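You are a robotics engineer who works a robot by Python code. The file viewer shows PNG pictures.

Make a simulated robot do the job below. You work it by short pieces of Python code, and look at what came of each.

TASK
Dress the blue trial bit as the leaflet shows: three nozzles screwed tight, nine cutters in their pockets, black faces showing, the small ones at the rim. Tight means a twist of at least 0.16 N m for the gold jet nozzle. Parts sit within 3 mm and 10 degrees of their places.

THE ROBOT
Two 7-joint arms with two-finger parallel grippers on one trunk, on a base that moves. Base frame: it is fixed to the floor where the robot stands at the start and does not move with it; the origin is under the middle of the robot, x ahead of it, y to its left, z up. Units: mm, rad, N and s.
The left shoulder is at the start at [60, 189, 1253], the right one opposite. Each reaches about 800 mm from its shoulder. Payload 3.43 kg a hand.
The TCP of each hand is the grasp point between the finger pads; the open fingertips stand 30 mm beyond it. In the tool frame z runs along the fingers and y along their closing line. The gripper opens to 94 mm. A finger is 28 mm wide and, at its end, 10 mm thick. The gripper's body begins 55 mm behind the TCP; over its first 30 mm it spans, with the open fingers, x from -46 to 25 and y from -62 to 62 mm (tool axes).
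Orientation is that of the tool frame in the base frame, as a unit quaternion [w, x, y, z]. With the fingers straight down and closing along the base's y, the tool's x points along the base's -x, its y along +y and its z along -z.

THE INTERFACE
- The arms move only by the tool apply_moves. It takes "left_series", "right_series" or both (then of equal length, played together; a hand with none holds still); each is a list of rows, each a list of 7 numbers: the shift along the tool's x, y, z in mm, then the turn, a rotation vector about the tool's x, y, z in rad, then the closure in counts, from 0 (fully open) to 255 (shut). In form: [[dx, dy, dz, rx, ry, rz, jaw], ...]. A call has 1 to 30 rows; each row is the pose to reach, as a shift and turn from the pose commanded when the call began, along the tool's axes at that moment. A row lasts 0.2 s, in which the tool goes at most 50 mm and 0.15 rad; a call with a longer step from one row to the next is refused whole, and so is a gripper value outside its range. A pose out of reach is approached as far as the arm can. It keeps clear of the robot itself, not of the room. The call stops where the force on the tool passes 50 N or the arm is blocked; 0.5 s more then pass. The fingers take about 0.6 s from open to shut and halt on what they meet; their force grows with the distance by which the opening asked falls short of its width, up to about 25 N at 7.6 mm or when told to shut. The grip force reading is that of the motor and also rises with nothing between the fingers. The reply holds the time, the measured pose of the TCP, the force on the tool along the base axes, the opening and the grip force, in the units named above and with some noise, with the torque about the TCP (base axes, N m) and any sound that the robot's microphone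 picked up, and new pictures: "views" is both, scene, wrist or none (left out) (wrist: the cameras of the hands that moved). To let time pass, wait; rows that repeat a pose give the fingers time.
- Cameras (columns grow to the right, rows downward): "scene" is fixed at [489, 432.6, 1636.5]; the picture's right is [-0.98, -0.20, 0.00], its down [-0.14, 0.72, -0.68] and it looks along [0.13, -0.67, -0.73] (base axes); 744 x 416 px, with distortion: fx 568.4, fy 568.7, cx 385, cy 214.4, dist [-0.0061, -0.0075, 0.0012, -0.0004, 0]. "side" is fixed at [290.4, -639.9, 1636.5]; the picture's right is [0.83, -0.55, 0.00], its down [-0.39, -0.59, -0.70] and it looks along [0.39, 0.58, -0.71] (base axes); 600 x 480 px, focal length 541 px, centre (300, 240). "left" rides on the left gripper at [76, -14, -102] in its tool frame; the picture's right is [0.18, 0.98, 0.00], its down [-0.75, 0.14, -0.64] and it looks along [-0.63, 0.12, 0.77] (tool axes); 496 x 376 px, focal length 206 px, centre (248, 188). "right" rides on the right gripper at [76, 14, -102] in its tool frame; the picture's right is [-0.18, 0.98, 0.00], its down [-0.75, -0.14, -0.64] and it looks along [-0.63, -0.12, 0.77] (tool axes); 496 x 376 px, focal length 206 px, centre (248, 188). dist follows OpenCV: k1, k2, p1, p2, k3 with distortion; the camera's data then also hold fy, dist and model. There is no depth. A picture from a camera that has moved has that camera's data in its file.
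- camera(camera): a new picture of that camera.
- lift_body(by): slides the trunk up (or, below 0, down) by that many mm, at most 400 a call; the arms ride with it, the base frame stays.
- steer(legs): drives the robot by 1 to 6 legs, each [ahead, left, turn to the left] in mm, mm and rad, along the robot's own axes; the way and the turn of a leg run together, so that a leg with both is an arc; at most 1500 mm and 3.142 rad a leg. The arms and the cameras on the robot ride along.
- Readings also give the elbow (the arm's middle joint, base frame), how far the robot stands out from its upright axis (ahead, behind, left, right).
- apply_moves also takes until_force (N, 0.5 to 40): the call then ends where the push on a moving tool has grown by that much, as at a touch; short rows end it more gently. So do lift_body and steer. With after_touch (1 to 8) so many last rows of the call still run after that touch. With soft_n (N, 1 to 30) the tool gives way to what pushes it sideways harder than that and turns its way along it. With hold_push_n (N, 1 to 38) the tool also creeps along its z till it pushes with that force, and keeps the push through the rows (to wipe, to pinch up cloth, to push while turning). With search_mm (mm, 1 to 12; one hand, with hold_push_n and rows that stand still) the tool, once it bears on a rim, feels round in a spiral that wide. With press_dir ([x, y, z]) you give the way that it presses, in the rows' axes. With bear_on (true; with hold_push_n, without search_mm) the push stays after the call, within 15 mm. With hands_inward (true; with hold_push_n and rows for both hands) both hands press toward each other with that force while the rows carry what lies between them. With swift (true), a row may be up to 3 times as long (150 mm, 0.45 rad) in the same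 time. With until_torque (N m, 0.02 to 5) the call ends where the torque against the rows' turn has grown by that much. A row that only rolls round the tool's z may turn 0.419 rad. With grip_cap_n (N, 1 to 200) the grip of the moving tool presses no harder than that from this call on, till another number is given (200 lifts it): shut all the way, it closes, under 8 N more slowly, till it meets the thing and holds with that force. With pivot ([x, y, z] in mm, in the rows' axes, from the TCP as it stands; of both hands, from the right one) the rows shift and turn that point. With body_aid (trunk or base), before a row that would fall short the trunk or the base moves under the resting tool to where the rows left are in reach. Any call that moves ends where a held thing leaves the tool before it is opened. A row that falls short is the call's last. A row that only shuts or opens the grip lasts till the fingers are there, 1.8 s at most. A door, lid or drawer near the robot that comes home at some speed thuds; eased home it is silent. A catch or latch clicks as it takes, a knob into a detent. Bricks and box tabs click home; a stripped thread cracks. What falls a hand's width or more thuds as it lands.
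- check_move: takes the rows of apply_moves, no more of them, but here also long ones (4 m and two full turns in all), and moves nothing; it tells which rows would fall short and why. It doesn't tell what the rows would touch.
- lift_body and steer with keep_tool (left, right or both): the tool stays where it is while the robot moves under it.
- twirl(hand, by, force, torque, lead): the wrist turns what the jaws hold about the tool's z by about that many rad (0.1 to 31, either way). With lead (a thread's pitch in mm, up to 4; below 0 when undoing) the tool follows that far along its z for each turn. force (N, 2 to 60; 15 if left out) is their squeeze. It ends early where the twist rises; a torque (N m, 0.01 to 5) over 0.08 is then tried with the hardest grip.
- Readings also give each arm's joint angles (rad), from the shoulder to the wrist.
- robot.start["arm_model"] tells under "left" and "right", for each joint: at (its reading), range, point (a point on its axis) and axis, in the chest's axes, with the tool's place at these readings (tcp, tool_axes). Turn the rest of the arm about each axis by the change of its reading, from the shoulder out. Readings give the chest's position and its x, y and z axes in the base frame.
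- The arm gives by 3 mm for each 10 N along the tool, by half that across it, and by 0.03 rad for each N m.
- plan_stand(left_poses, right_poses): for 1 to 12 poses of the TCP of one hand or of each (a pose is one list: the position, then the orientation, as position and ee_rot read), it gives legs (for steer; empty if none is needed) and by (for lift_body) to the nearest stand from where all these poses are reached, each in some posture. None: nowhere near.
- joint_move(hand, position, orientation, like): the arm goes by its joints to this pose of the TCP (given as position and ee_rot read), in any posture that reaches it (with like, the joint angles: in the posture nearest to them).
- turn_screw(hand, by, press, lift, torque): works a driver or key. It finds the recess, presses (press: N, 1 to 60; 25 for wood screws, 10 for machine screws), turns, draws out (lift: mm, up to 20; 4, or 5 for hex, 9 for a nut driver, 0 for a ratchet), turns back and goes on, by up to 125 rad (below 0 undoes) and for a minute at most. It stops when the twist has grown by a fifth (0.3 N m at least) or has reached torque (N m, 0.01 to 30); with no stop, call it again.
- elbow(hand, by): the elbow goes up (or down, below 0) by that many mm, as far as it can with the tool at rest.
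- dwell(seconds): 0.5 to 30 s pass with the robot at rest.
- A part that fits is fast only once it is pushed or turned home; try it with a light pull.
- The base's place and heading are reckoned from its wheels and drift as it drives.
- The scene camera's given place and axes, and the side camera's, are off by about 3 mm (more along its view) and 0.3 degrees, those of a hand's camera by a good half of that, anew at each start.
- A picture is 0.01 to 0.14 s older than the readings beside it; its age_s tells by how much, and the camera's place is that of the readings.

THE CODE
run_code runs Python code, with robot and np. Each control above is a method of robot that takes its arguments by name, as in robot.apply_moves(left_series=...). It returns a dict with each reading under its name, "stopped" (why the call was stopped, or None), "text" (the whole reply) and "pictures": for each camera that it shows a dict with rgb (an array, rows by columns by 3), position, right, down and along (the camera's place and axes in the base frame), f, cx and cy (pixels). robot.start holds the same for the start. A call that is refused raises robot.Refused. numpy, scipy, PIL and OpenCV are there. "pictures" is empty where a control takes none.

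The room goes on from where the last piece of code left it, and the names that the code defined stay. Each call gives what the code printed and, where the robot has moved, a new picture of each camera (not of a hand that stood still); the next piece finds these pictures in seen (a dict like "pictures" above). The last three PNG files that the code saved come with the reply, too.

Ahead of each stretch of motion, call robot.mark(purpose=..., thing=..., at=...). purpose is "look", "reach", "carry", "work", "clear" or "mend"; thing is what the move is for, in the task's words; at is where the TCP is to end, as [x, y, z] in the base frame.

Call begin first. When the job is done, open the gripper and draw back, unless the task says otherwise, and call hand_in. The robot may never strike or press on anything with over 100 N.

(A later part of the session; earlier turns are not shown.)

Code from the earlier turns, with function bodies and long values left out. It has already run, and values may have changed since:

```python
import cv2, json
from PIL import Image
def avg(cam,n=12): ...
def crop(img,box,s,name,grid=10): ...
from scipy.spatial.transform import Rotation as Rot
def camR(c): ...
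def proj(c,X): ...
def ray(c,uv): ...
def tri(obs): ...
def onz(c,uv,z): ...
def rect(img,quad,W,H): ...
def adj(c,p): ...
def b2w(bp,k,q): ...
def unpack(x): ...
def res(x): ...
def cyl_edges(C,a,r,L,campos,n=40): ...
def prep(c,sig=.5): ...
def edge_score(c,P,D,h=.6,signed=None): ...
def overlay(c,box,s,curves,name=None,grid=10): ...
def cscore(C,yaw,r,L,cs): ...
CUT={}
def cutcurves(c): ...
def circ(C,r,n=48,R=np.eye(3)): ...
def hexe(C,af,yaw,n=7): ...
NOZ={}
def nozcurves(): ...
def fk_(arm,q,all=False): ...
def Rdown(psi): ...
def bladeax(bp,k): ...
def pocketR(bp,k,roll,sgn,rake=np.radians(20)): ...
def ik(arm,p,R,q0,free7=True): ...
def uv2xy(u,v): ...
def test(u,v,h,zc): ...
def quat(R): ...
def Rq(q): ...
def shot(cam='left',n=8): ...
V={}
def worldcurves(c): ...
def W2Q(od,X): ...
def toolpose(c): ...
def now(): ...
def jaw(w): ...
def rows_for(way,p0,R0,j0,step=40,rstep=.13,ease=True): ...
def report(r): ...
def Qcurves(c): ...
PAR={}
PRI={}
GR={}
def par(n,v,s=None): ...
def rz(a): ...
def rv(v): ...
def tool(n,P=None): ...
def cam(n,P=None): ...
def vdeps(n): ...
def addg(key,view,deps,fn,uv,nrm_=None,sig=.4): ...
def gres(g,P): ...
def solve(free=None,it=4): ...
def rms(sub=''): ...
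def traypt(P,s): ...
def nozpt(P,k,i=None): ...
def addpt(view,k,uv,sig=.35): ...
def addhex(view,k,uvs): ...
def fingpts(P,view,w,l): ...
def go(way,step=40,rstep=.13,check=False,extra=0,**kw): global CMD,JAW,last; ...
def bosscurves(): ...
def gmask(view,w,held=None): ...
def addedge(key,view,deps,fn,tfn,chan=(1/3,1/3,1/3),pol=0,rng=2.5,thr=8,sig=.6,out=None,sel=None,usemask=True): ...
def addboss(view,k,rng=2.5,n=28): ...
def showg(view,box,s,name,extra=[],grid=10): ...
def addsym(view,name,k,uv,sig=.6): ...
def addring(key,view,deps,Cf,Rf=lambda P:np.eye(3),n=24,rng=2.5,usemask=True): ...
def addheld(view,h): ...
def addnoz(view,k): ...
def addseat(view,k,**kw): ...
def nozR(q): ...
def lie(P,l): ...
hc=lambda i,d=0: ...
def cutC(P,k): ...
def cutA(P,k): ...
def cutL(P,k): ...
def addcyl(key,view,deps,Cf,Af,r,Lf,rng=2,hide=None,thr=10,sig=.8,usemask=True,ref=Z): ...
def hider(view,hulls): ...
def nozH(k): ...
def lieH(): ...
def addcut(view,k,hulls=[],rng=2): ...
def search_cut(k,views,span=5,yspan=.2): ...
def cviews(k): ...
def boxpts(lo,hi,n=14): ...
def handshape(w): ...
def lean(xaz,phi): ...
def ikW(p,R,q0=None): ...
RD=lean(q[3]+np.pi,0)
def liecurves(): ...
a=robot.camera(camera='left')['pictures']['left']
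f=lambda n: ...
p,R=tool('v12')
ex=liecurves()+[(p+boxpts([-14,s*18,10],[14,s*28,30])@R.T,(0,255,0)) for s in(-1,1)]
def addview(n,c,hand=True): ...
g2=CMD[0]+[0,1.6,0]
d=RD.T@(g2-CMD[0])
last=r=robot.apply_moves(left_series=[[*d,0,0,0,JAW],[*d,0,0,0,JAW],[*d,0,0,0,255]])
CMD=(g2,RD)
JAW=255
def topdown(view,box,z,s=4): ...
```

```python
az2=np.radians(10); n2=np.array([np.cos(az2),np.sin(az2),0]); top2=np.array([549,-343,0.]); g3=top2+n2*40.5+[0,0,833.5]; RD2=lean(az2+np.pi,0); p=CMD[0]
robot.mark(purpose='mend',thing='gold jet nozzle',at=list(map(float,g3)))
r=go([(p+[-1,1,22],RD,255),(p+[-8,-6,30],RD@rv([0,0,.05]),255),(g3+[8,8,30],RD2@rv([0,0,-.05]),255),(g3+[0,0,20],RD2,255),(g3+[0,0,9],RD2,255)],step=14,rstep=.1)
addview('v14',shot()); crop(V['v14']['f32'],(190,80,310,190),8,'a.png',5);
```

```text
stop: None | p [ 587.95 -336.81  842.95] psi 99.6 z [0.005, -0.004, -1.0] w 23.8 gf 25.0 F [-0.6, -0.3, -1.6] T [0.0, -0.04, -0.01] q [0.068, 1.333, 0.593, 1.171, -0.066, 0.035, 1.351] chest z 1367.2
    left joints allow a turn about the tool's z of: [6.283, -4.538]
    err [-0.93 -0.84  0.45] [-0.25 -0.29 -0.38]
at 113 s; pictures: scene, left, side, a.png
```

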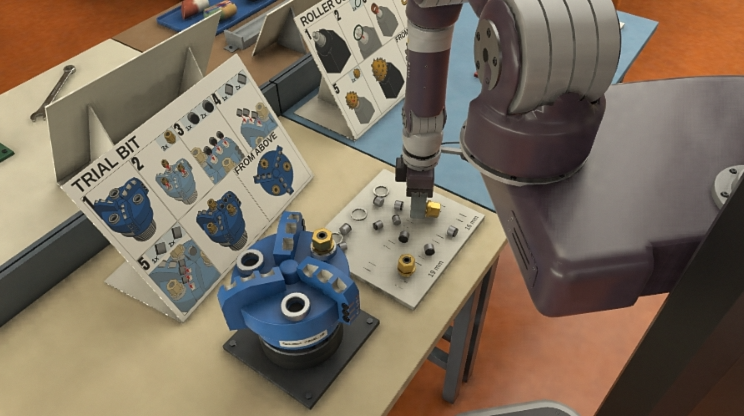

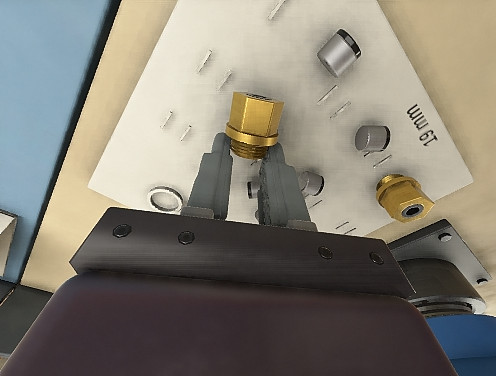

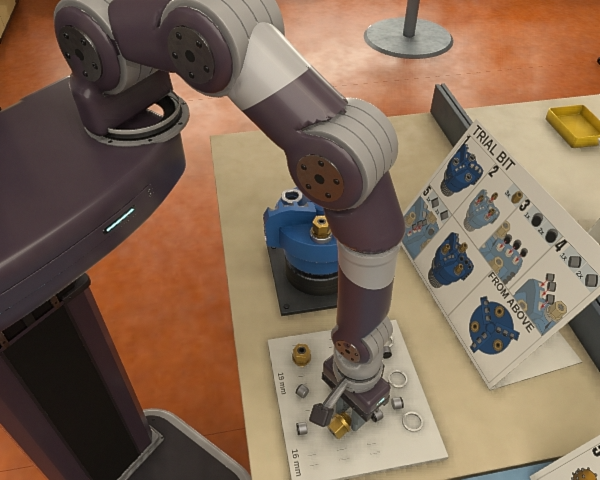

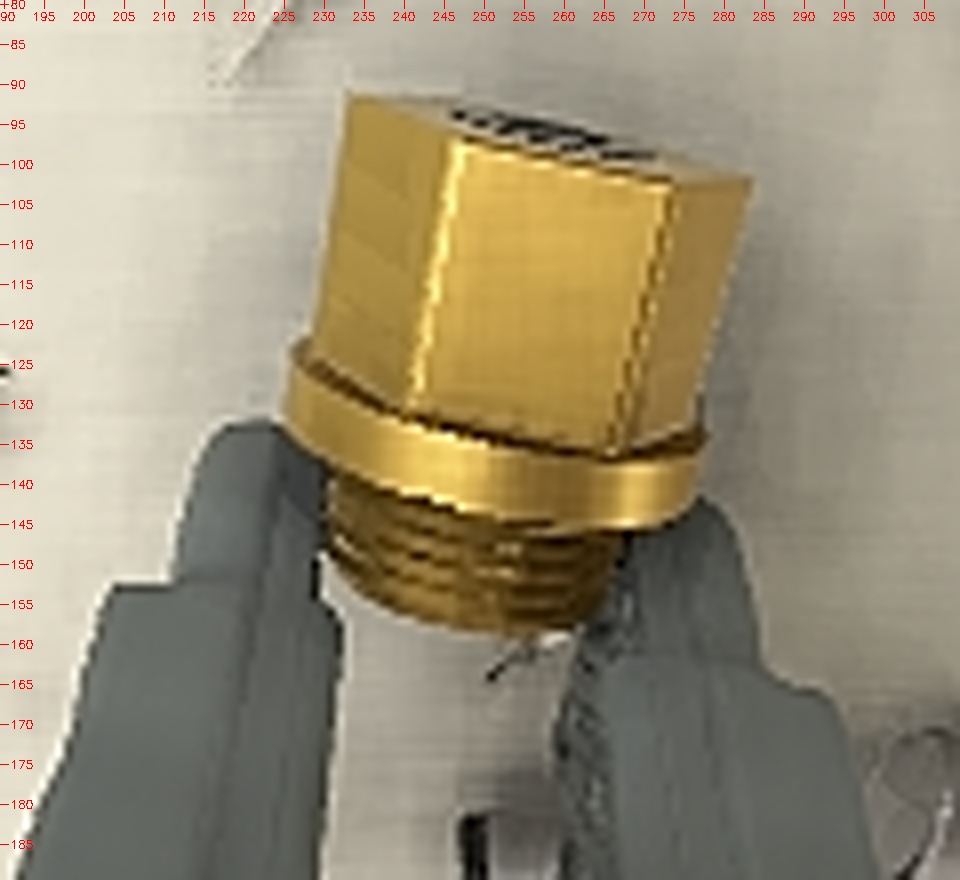

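```python
r=go([(g3+[0,0,-1.5],RD2,255)],step=3,until_force=2.5)
p=CMD[0]
go([(p,CMD[1],jaw(44))])
addview('v15',shot()); gmask('v15',44)
# nozzle pose: as it was held
p13,R13=tool('v13'); p15,R15=tool('v15'); dR=R15@R13.T
old=PAR['lie'].copy(); t2=p15+dR@(old[:3]-p13); a2=old[3]+np.arctan2(dR[1,0],dR[0,0])
for k in [k for k in GR if k.endswith('.lie')]: GR.pop(k)
LIE_OLD=lieH(); par('lie',[t2[0],t2[1],804.5,a2,.19,0]); print(PAR['lie'])
overlay(cam('v15'),(190,80,310,190),8,liecurves(),'a.png',5);
```

```text
stop: stopped in row 5 (left hand): the force on the tool changed by as much as was asked; the commanded pose now lies on the row's line, as far along as the tool got | p [ 587.62 -337.63  833.71] psi 99.7 z [0.003, -0.004, -1.0] w 23.8 gf 25.0 F [0.3, -0.8, -0.2] T [0.02, -0.03, -0.02] q [0.066, 1.375, 0.574, 1.141, -0.047, 0.042, 1.333] chest z 1367.2
    left joints allow a turn about the tool's z of: [6.283, -4.538]
    stopped in row 5 (left hand): the force on the tool changed by as much as was asked; the commanded pose now lies on the row's line, as far along as the tool got
stop: None | p [ 587.71 -337.56  834.02] psi 99.7 z [0.003, -0.003, -1.0] w 43.9 gf 0.1 F [-0.1, 0.4, 0.1] T [0.01, -0.01, 0.0] q [0.066, 1.375, 0.574, 1.141, -0.047, 0.044, 1.333] chest z 1367.2
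    left joints allow a turn about the tool's z of: [6.283, -4.538]
    err [0.08 0.07 0.31] [ 0.04  0.01 -0.  ]
[ 547.68 -344.1   804.5     0.17    0.19    0.  ]
at 115 s; pictures: scene, left, side, a.png
```

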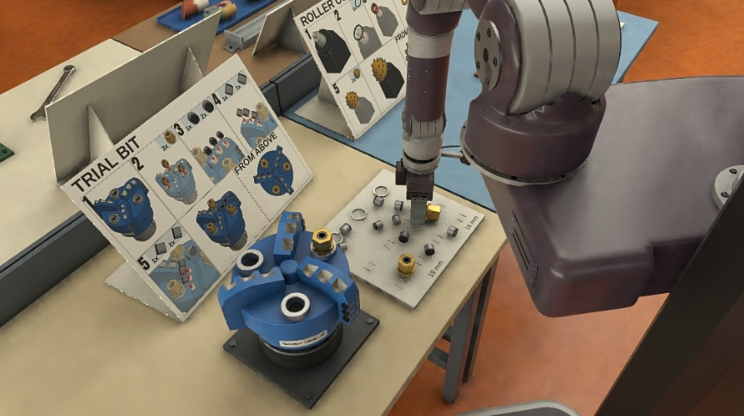

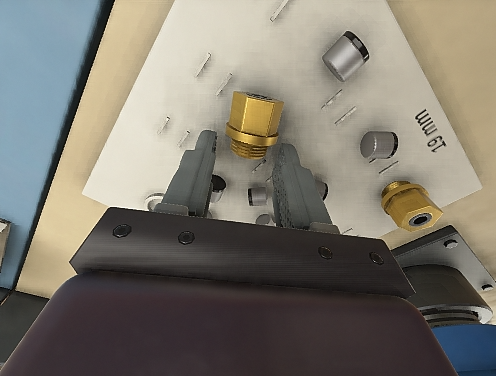

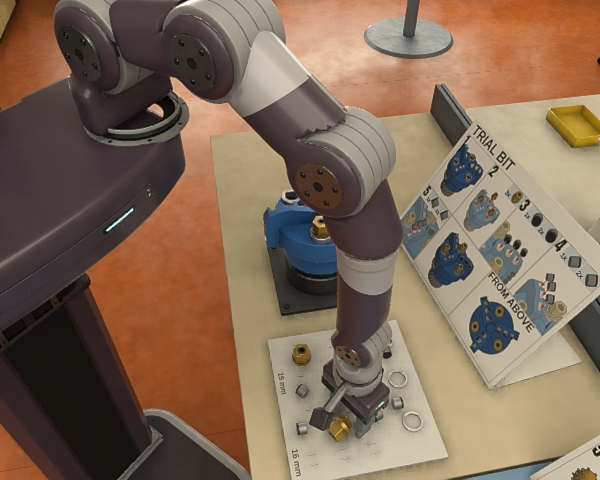

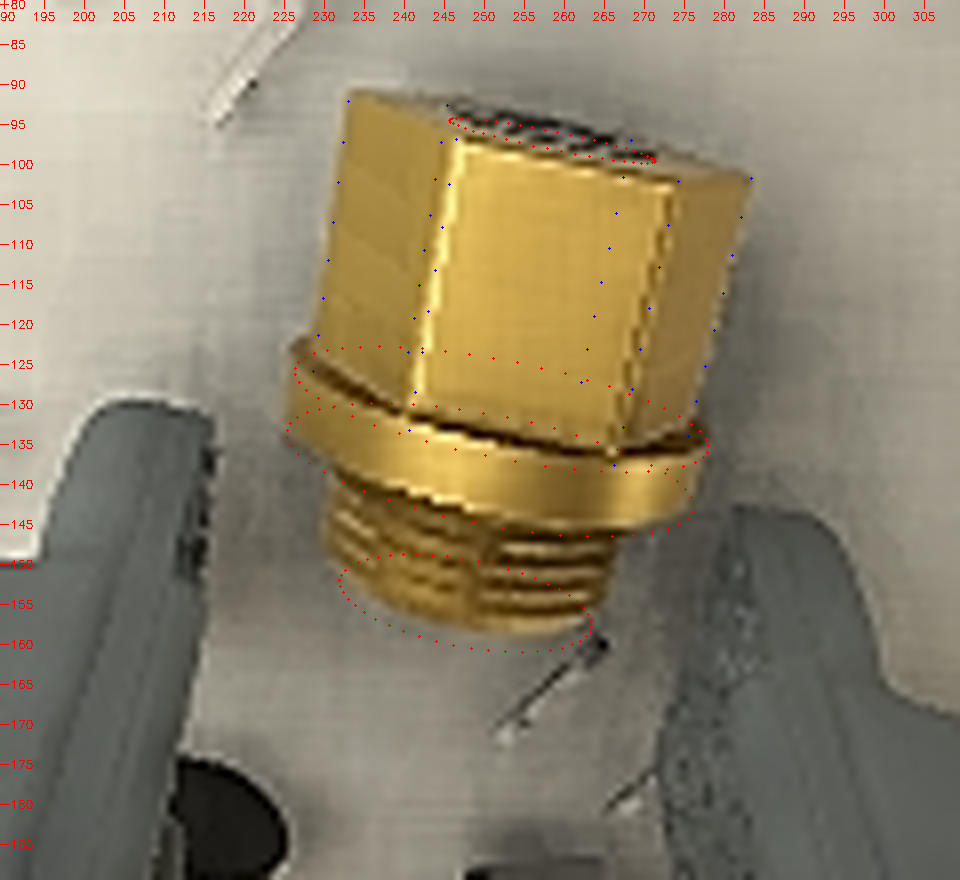

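```python
q=PAR['lie']; tipc=lie(PAR,[0,0,11.2])[0]; RP=lean(q[3]+np.pi,np.radians(50)); gP=tipc-RP[:,2]*30; print(tipc,gP)
tip0=CMD[0]+CMD[1][:,2]*30
def at(tip,R,j): return (tip-R[:,2]*30,R,j)
Rm=lean(q[3]+np.pi,np.radians(25))
way=[at(tip0+[0,0,28],CMD[1],jaw(44)),at(tipc+[-2,0,36],Rm,jaw(44)),at(tipc-RP[:,2]*24+[0,0,10],RP,jaw(44))]
robot.mark(purpose='mend',thing='gold jet nozzle',at=list(map(float,gP)))
go(way,step=25,rstep=.1,check=True)
go(way,step=25,rstep=.1,extra=1)
addview('v16',shot()); overlay(cam('v16'),(170,70,330,200),7,liecurves(),'a.png',5);
```

```text
[ 558.51 -342.2   806.62] [ 535.88 -346.16  825.9 ]
11 every row is in reach
stop: None | p [ 519.46 -348.27  850.43] psi 99.9 z [0.755, 0.131, -0.643] w 43.9 gf 0.0 F [1.1, 1.1, -0.2] T [0.0, 0.03, 0.01] q [-0.597, 1.559, 0.679, 0.702, -1.051, 0.962, 2.913] chest z 1364.0
    left joints allow a turn about the tool's z of: [5.934, 0.0]
    err [ 1.69  1.07 -0.9 ] [ 0.01 -0.01 -0.07]
at 119 s; pictures: scene, left, side, a.png
```

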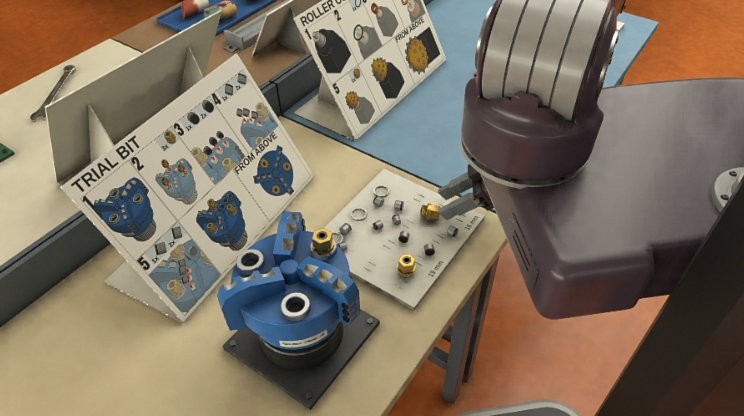

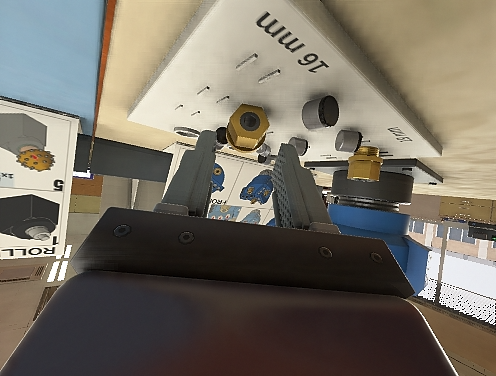

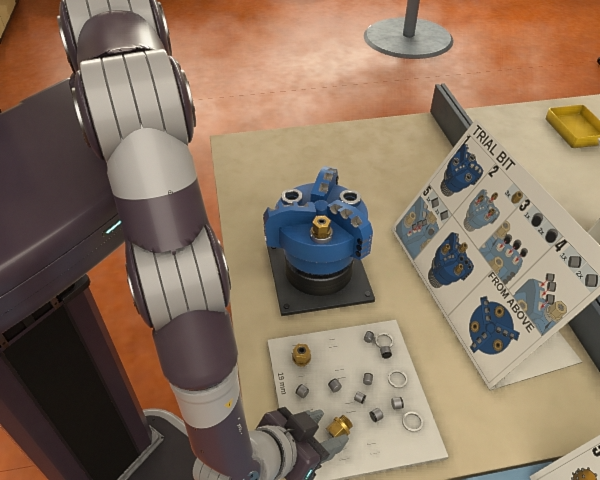

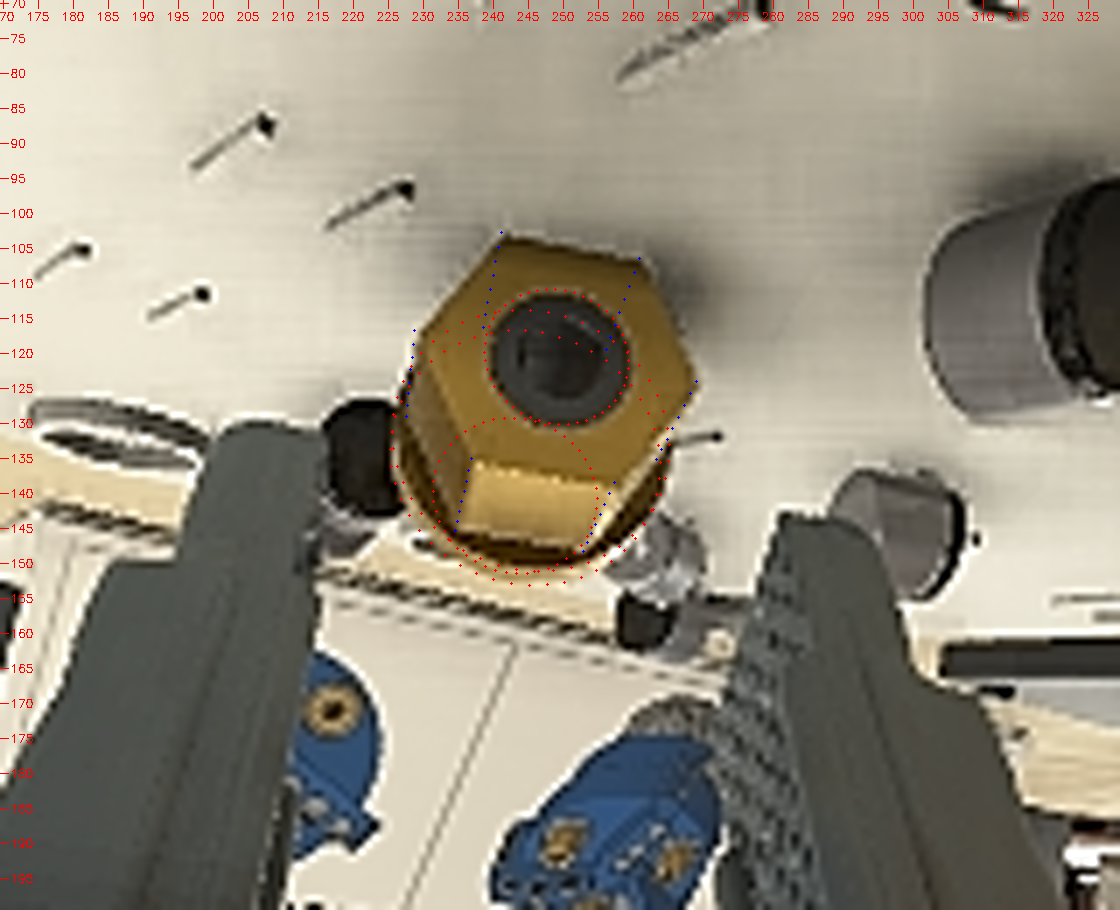

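```python
nT=RP.T@nozR(q)[:,2]; topT=RP.T@(q[:3]-gP); th=np.arccos(nT[2]); print(nT,np.degrees(th),topT)
def rel(p,R,j=255,base=None):
    p0,R0=CMD if base is None else base; return [float(a) for a in np.r_[R0.T@(p-p0),Rot.from_matrix(R0.T@R).as_rotvec(),j]]
ST=np.array([563,-336,791+36.7])
def standpose(L,dz=0,resid=0):
    R=lean(np.radians(L+180),-(th-resid)); return ST+[0,0,dz]-R@topT,R
for L in(20,35,50,65,80,95):
    pS,RS=standpose(L); pH,_=standpose(L,25)
    sl=lambda s: RP@rv(Rot.from_matrix(RP.T@RS).as_rotvec()*s)
    rows=[rel(gP,RP),rel(gP+[0,0,25],RP)]+[rel(ST+[0,0,15]-sl(s)@topT,sl(s)) for s in(.2,.4,.6,.8,1)]+[rel(pS,RS)]
    print(L,(pS-RS[:,2]*205).round(),robot.check_move(left_series=rows)['text'])
```

```text
[-0.78 -0.    0.63] 50.88619810748564 [ 8.69 -0.   22.93]
20 [ 734. -274.  965.] left hand would fall short: row 6, 7, 8 (row 6: joint 7 at its end (1 is at the shoulder); short by 2.0 mm and 0.105 rad; another posture of the arm reaches the last pose; with body_aid the robot looks for a place from which the rows are in reach)
35 [ 712. -231.  965.] left hand would fall short: row 7, 8 (row 7: joint 7 at its end (1 is at the shoulder); short by 5.0 mm and 0.175 rad; another posture of the arm reaches the last pose; with body_aid the robot looks for a place from which the rows are in reach)
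50 [ 680. -196.  965.] every row is in reach
65 [ 640. -171.  965.] left hand would fall short: row 5 (row 5: joint 3, 7 at its end (1 is at the shoulder); short by 5.0 mm and 0.192 rad; another posture of the arm reaches the last pose; with body_aid the robot looks for a place from which the rows are in reach)
80 [ 595. -156.  965.] left hand would fall short: row 4, 5, 6, 7, 8 (row 4: joint 3, 7 at its end (1 is at the shoulder); short by 4.0 mm and 0.157 rad; another posture of the arm reaches the last pose; with body_aid the robot looks for a place from which the rows are in reach)
95 [ 547. -154.  965.] left hand would fall short: row 4, 5, 6, 7, 8 (row 4: joint 3, 4, 7 at its end (1 is at the shoulder); short by 6.0 mm and 0.279 rad; another posture of the arm reaches the last pose; with body_aid the robot looks for a place from which the rows are in reach)
at 119 s; pictures: scene, side
```

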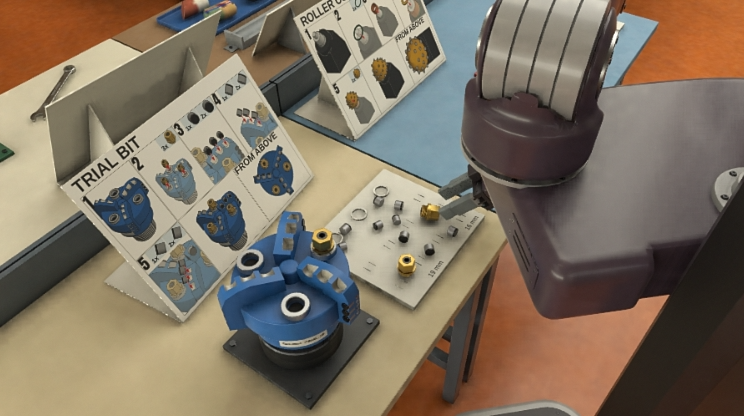

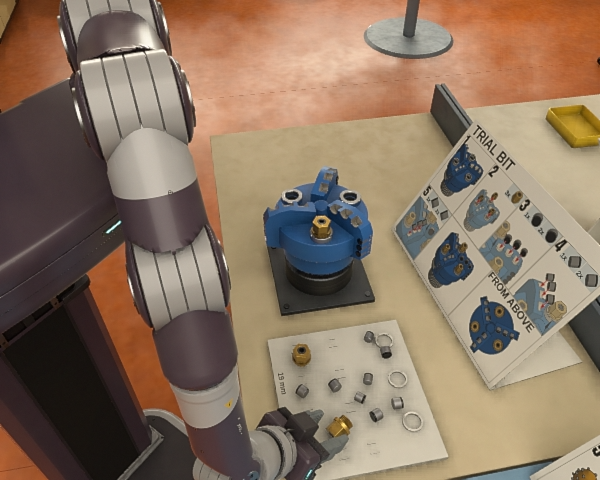

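```python
e=now()[0]-CMD[0]
r=go([(gP-RP[:,2]*10+[0,0,1.5]-e*.4,RP,jaw(44)),(gP+[0,0,.7]-e*.4,RP,jaw(42))],step=9,until_force=4,extra=1)
addview('v17',shot()); overlay(cam('v17'),(170,70,330,200),7,liecurves(),'a.png',5);
p,R=now(); print('tip in nozzle frame',nozR(q).T@(p+R[:,2]*30-q[:3]))
```

```text
stop: None | p [ 537.07 -344.96  827.19] psi 99.9 z [0.75, 0.133, -0.648] w 42.9 gf 0.0 F [0.3, 1.1, 0.3] T [0.01, 0.0, 0.01] q [-0.548, 1.67, 0.634, 0.627, -1.084, 0.953, 2.892] chest z 1364.1
    left joints allow a turn about the tool's z of: [4.887, 0.0]
    err [1.87 1.63 0.23] [ 0.07  0.44 -0.02]
tip in nozzle frame [ 1.02  0.87 12.63]
at 121 s; pictures: scene, left, side, a.png
```

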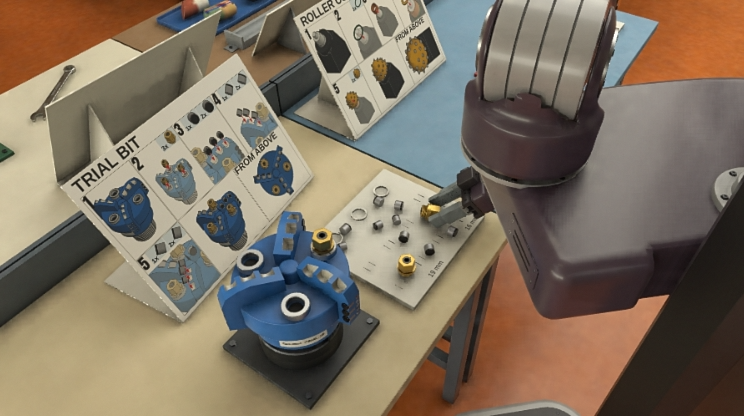

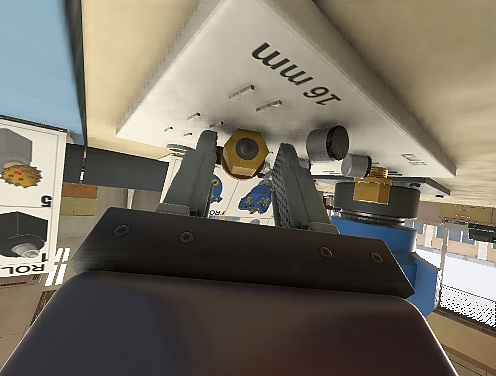

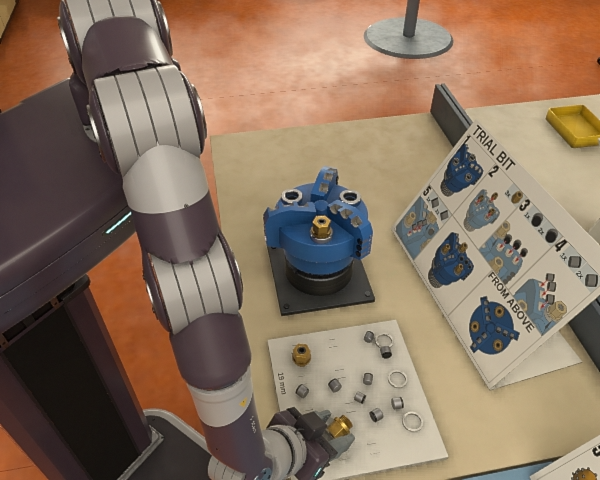

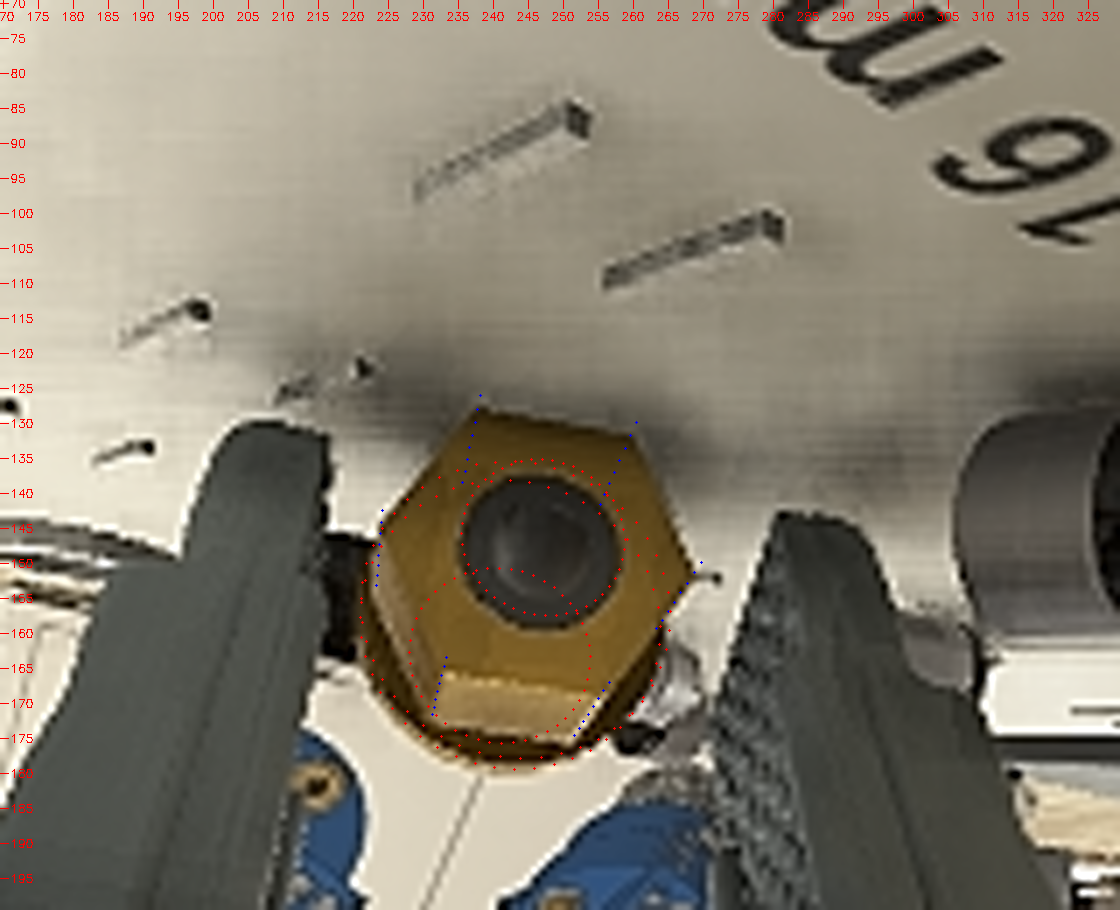

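```python
go([(CMD[0],CMD[1],255)])
addview('v18',shot()); overlay(cam('v18'),(170,70,330,200),7,liecurves(),'a.png',5);
p,R=now(); nT=R.T@nozR(q)[:,2]; topT=R.T@(q[:3]+[0,0,.8]-p); topT[1]=0; th=np.arccos(nT[2]); print(np.degrees(th),topT)
ST=np.array([562,-343,791+36.7])
pS,RS=standpose(48); sl=lambda s: RP@rv(Rot.from_matrix(RP.T@RS).as_rotvec()*s)
way=[(CMD[0]+[0,0,18],RP,255)]+[(ST+[-14*(1-s),0,10+8*np.sin(np.pi*s)]-sl(s)@topT,sl(s),255) for s in(.2,.4,.6,.8,1)]
go(way,step=20,rstep=.1,check=True)
```

```text
stop: None | p [ 536.17 -347.87  827.43] psi 99.9 z [0.751, 0.135, -0.647] w 30.6 gf 24.4 F [-0.8, -0.2, 0.6] T [0.02, 0.02, 0.01] q [-0.548, 1.672, 0.63, 0.625, -1.08, 0.955, 2.889] chest z 1364.0
    left joints allow a turn about the tool's z of: [4.887, 0.0]
    err [ 0.97 -1.28  0.47] [0.24 0.34 0.01]
51.175883218375645 [ 9.14  0.   23.46]
21 every row is in reach
at 121 s; pictures: scene, left, side, a.png
```

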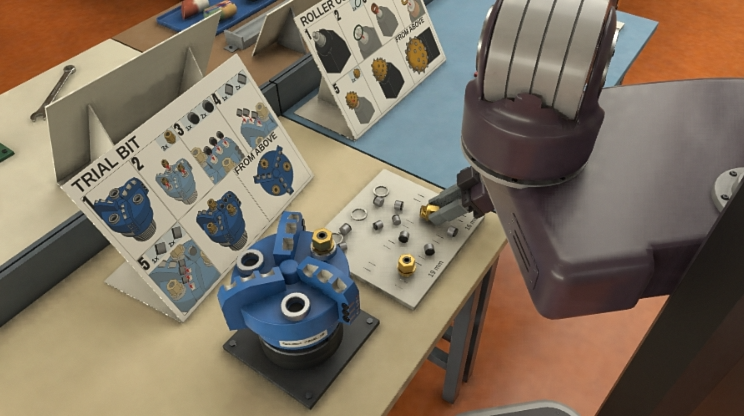

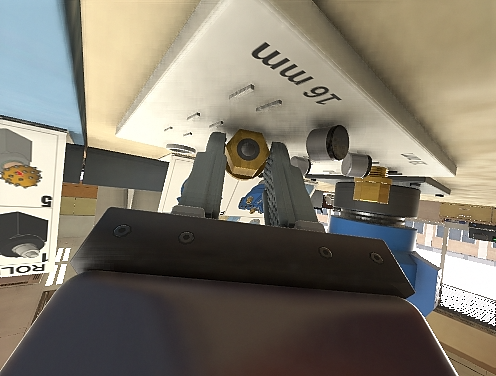

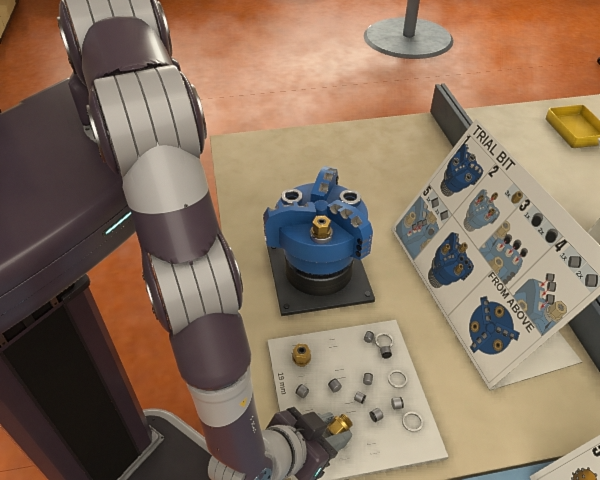

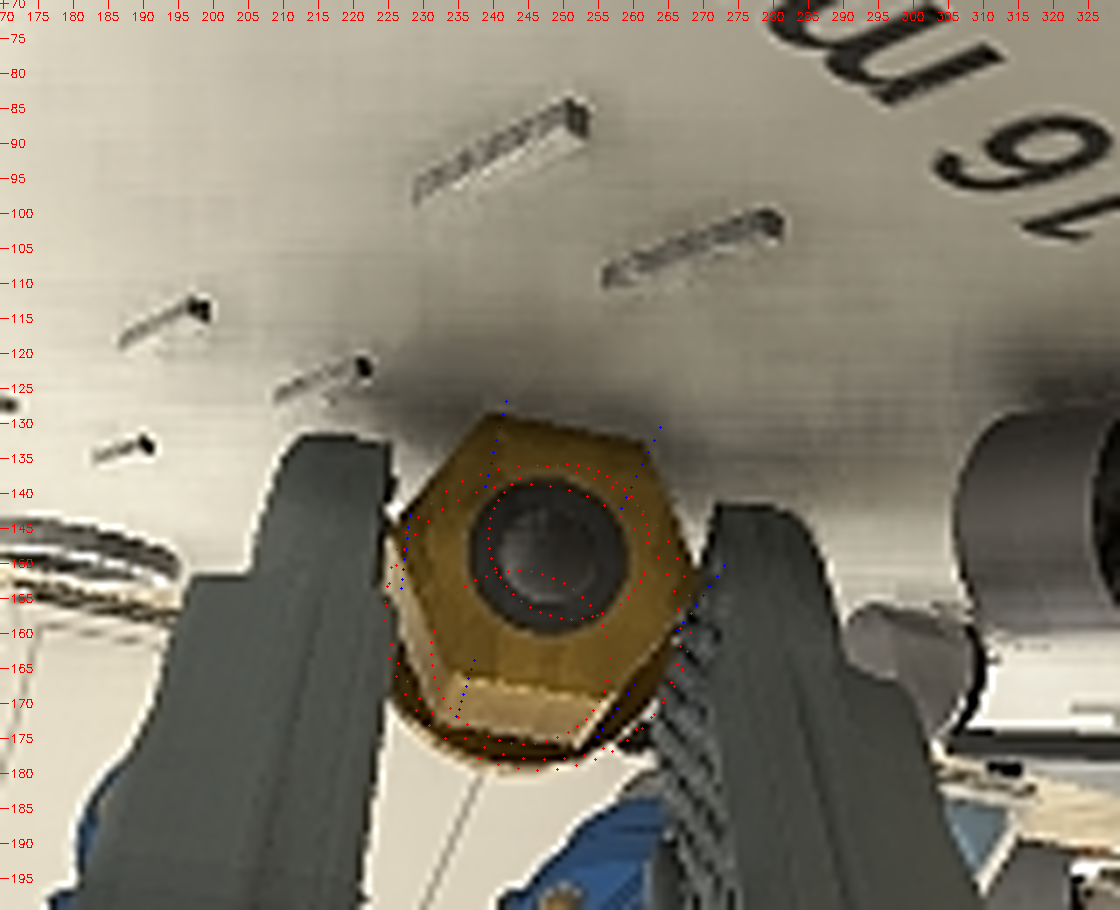

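```python
robot.mark(purpose='mend',thing='gold jet nozzle',at=list(map(float,pS)))
r=go(way,step=20,rstep=.1,extra=1)
addview('v19',shot()); V['sd19']=dict(shot('side'),fix='sd'); V['sc19']=dict(shot('scene'),fix='sc')
p,R=tool('v19'); top=p+R@topT; ax=R@nT; print(top,ax)
ex=[(circ(top+ax*d,r_)[0],(255,0,0)) for d,r_ in((0,7.9),(22,17),(36,11))]
crop(V['v19']['f32'],(170,70,330,200),6,'a.png',5); overlay(cam('sd19'),(300,385,370,450),12,ex,'b.png',5); overlay(cam('sc19'),(395,175,465,240),12,ex,'c.png',5);
```

```text
stop: None | p [ 580.76 -325.16  846.1 ] psi 138.3 z [-0.521, -0.581, -0.625] w 30.5 gf 24.3 F [-0.7, -0.9, -1.3] T [0.01, -0.03, -0.02] q [0.571, 1.754, 0.171, 1.309, -1.614, -0.887, 3.026] chest z 1363.3
    left joints allow a turn about the tool's z of: [6.109, 0.0]
    err [2.69 0.   0.81] [0.05 0.25 0.3 ]
[ 564.75 -343.08  838.56] [-0.01  0.   -1.  ]
at 127 s; pictures: scene, left, side, a.png, b.png, c.png
```

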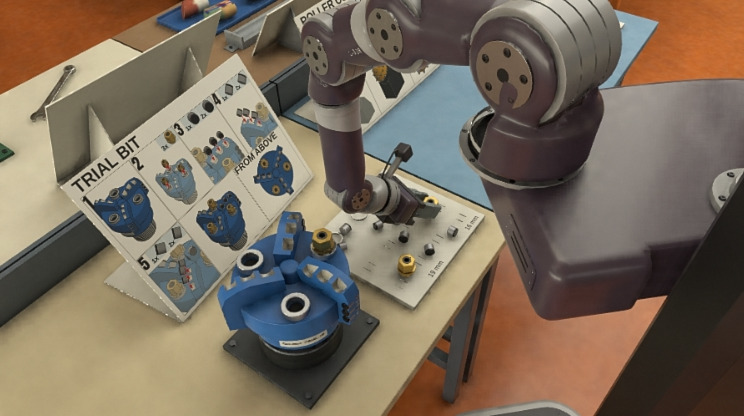

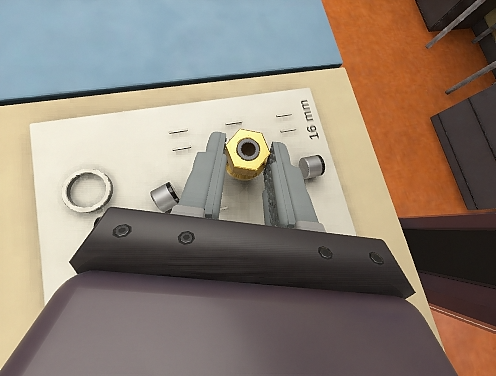

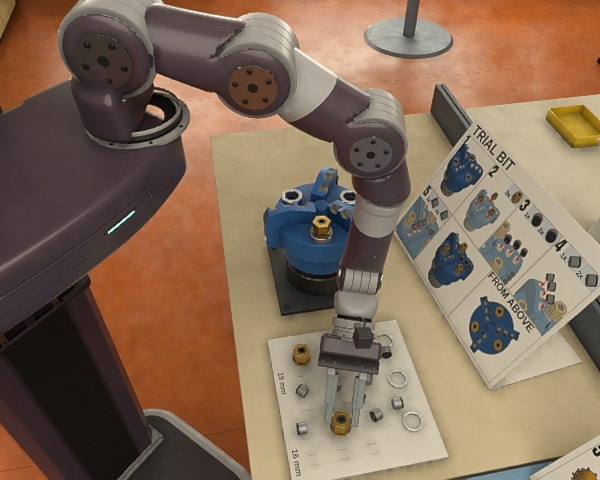

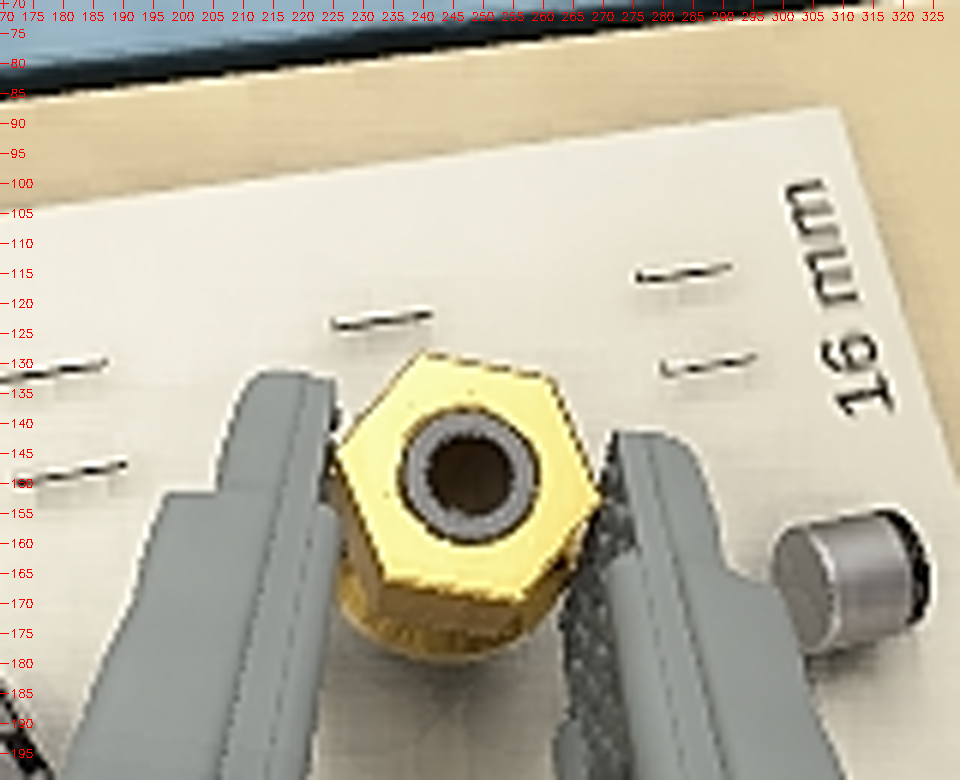

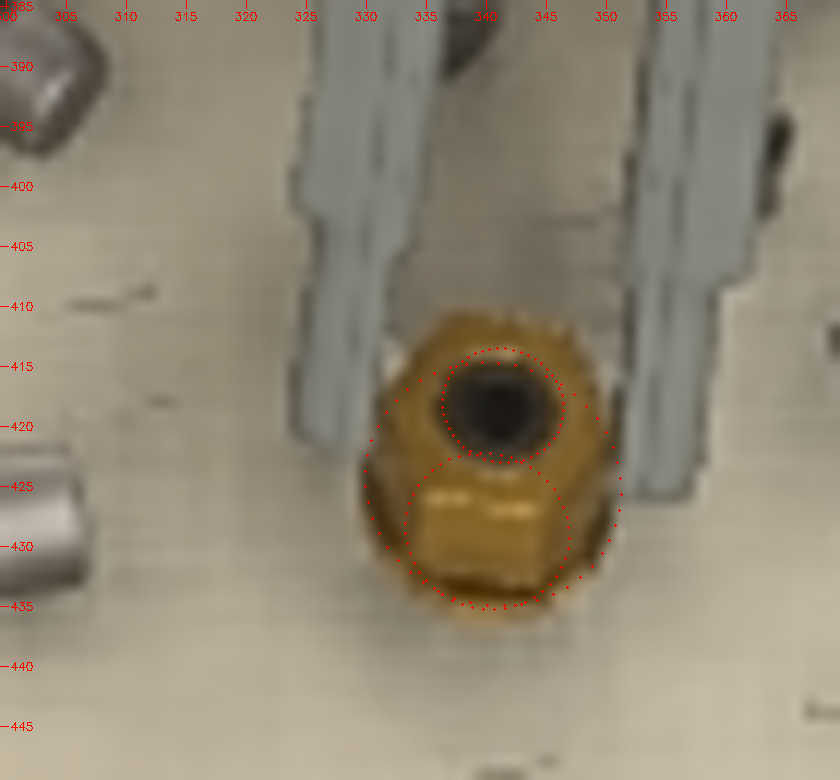

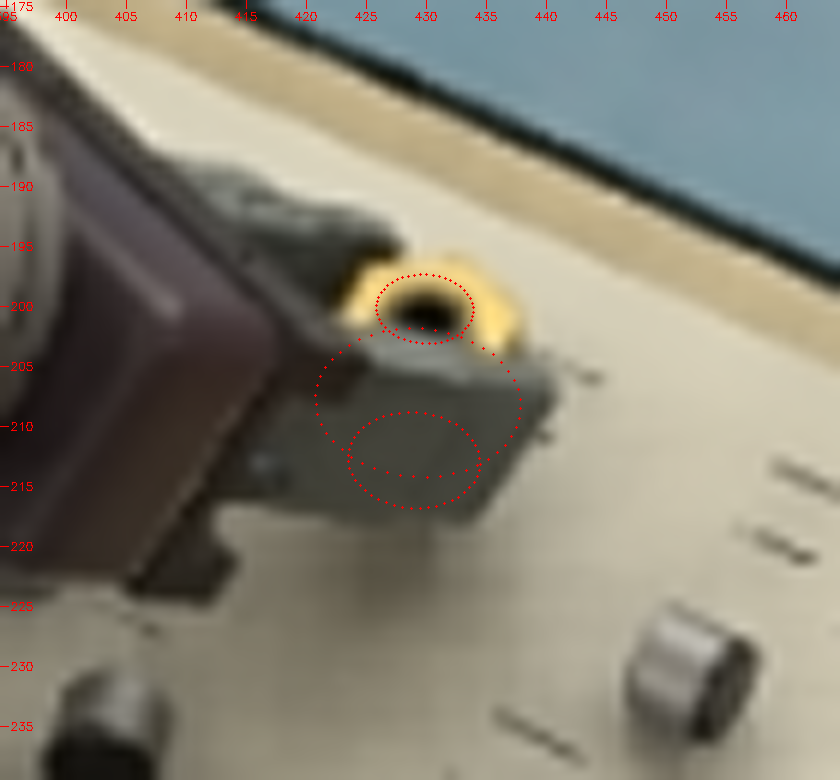

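```python
r=go([(CMD[0]+[0,0,-13],RS,255)],step=3,until_force=2.5)
go([(CMD[0],CMD[1],jaw(46))])
addview('v20',shot()); crop(V['v20']['f32'],(170,70,330,200),6,'a.png',5)
p,R=tool('v20'); top=p+R@topT; print(top)
c=shot('side'); crop(c['f32'],(300,385,370,450),12,'b.png',5);
```

```text
stop: stopped in row 5 (left hand): the force on the tool changed by as much as was asked; the commanded pose now lies on the row's line, as far along as the tool got | p [ 580.88 -325.55  836.16] psi 138.2 z [-0.522, -0.581, -0.624] w 30.5 gf 25.0 F [0.0, 0.3, 2.1] T [0.03, 0.05, 0.02] q [0.574, 1.799, 0.086, 1.356, -1.613, -0.888, 3.019] chest z 1353.8
    left joints allow a turn about the tool's z of: [6.283, 0.0]
    stopped in row 5 (left hand): the force on the tool changed by as much as was asked; the commanded pose now lies on the row's line, as far along as the tool got
stop: None | p [ 580.77 -325.26  836.18] psi 138.2 z [-0.523, -0.581, -0.624] w 45.6 gf 0.0 F [-0.6, 0.2, 0.7] T [0.0, 0.0, -0.01] q [0.574, 1.799, 0.086, 1.356, -1.614, -0.888, 3.021] chest z 1353.8
    left joints allow a turn about the tool's z of: [6.283, 0.0]
    err [-0.11  0.29  0.02] [0.04 0.05 0.01]
[ 564.73 -343.17  828.68]
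at 129 s; pictures: scene, left, side, a.png, b.png
```

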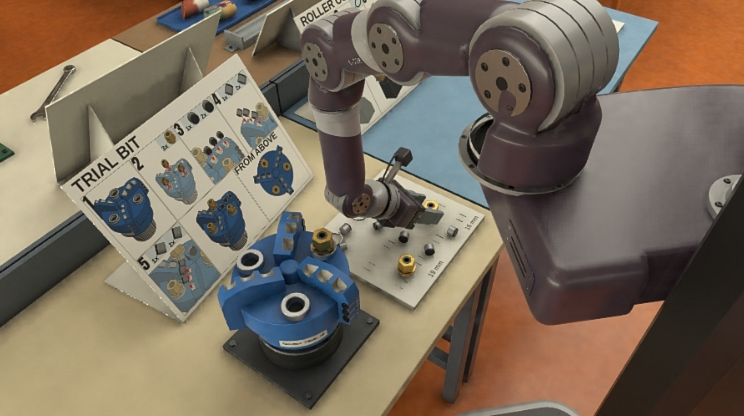

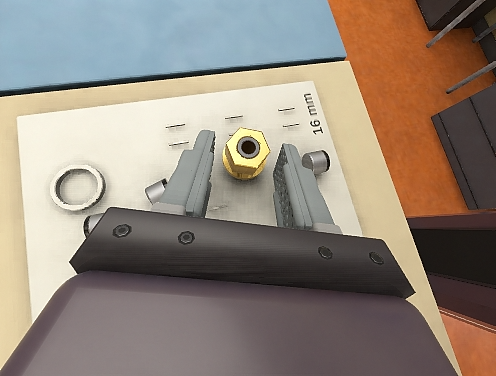

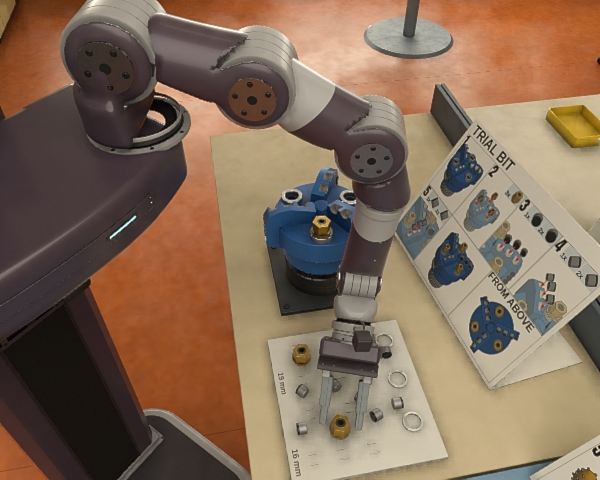

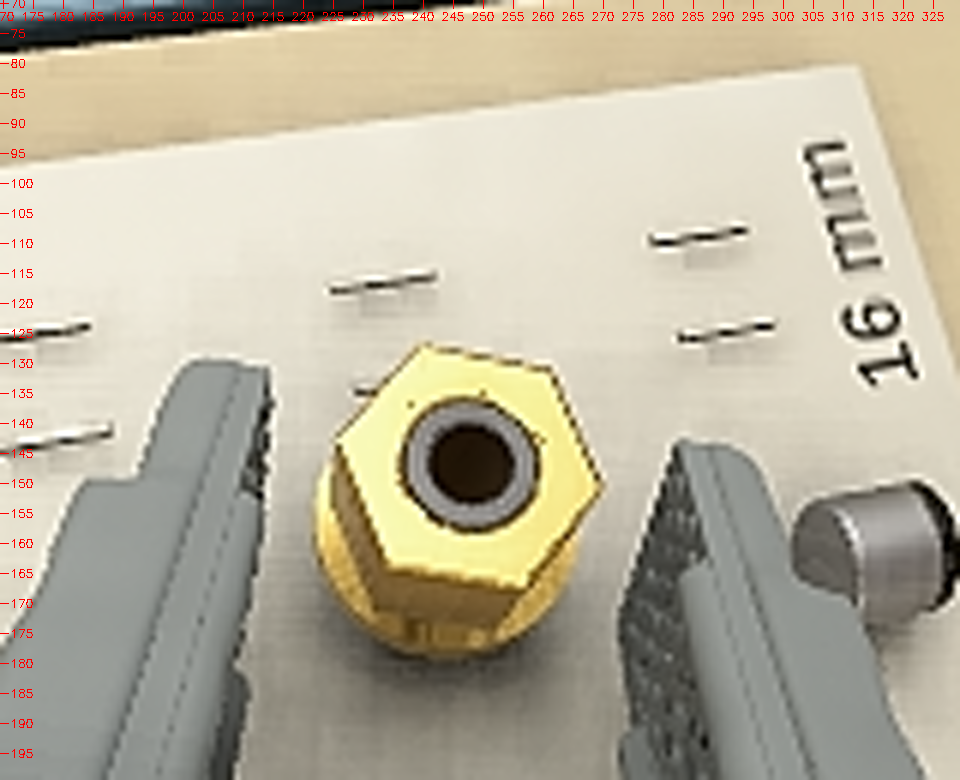

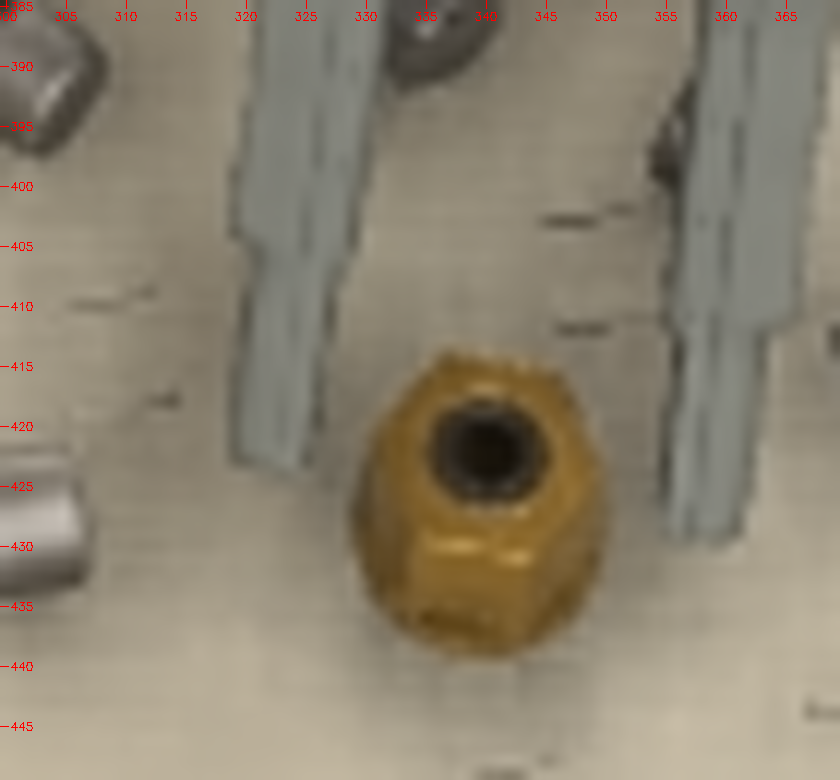

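```python
NOZ['nozD']={}; par('nozD',[563.5,-343.5,np.radians(108.2)],[4,4,.1]); V['sd20']=dict(c,fix='sd'); gmask('v20',45.6)
addhex('v20','nozD',[(240.3,126.7),(261.5,130.5),(270,150),(257.5,167.5),(234.5,164),(225.2,143)])
addpt('v20','t3',(311.7,80.5),.6)
for rep in range(2):
    addnoz('v20','nozD'); addnoz('sd20','nozD'); addcut('v20','c1'); addcut('v20','c6'); solve(['nozD','d_v20'],3)
nD=nozpt(PAR,'nozD'); print(nD,np.degrees(PAR['nozD'][2]),PAR['d_v20'])
RD_=Rdown(PAR['nozD'][2]); tip0=CMD[0]+CMD[1][:,2]*30
Rm=CMD[1]@rv(Rot.from_matrix(CMD[1].T@RD_).as_rotvec()*.5)
robot.mark(purpose='mend',thing='gold jet nozzle',at=list(map(float,nD+[0,0,14.5])))
way=[at(tip0-CMD[1][:,2]*18+[0,0,18],CMD[1],jaw(46)),at(nD+[6,6,24],Rm,jaw(46)),at(nD+[0,0,20],RD_,jaw(44))]
go(way,step=25,rstep=.11,check=True); go(way,step=25,rstep=.11,extra=1)
addview('v21',shot()); gmask('v21',44)
for rep in range(2):
    addnoz('v21','nozD'); addnoz('v21','nozC')
    for k in CUT: addcut('v21',k,[nozH('nozD'),nozH('nozC')],2.5-rep)
    solve(['nozD','d_v21','d_v20'],3)
print(nozpt(PAR,'nozD'),PAR['d_v21'],tool('v21')[0]-CMD[0]); showg('v21',(120,0,496,240),3,'a.png')
```

```text
[ 563.21 -343.09  826.94] 108.14073826326923 [-0.68  0.96  0.03  0.   -0.   -0.  ]
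12 every row is in reach
stop: None | p [ 562.91 -343.47  876.63] psi 107.8 z [0.001, 0.001, -1.0] w 44.9 gf 0.0 F [0.3, 0.2, 0.1] T [0.05, -0.04, -0.01] q [-0.01, 1.197, 0.541, 1.401, -0.834, 0.002, 2.34] chest z 1354.6
    left joints allow a turn about the tool's z of: [6.283, -4.363]
    err [-0.3  -0.39 -0.31] [ 0.07 -0.07 -0.34]
[ 563.16 -342.96  826.94] [-1.68  0.19 -0.39  0.    0.    0.  ] [-1.98 -0.2  -0.7 ]
at 132 s; pictures: scene, left, side, a.png
```

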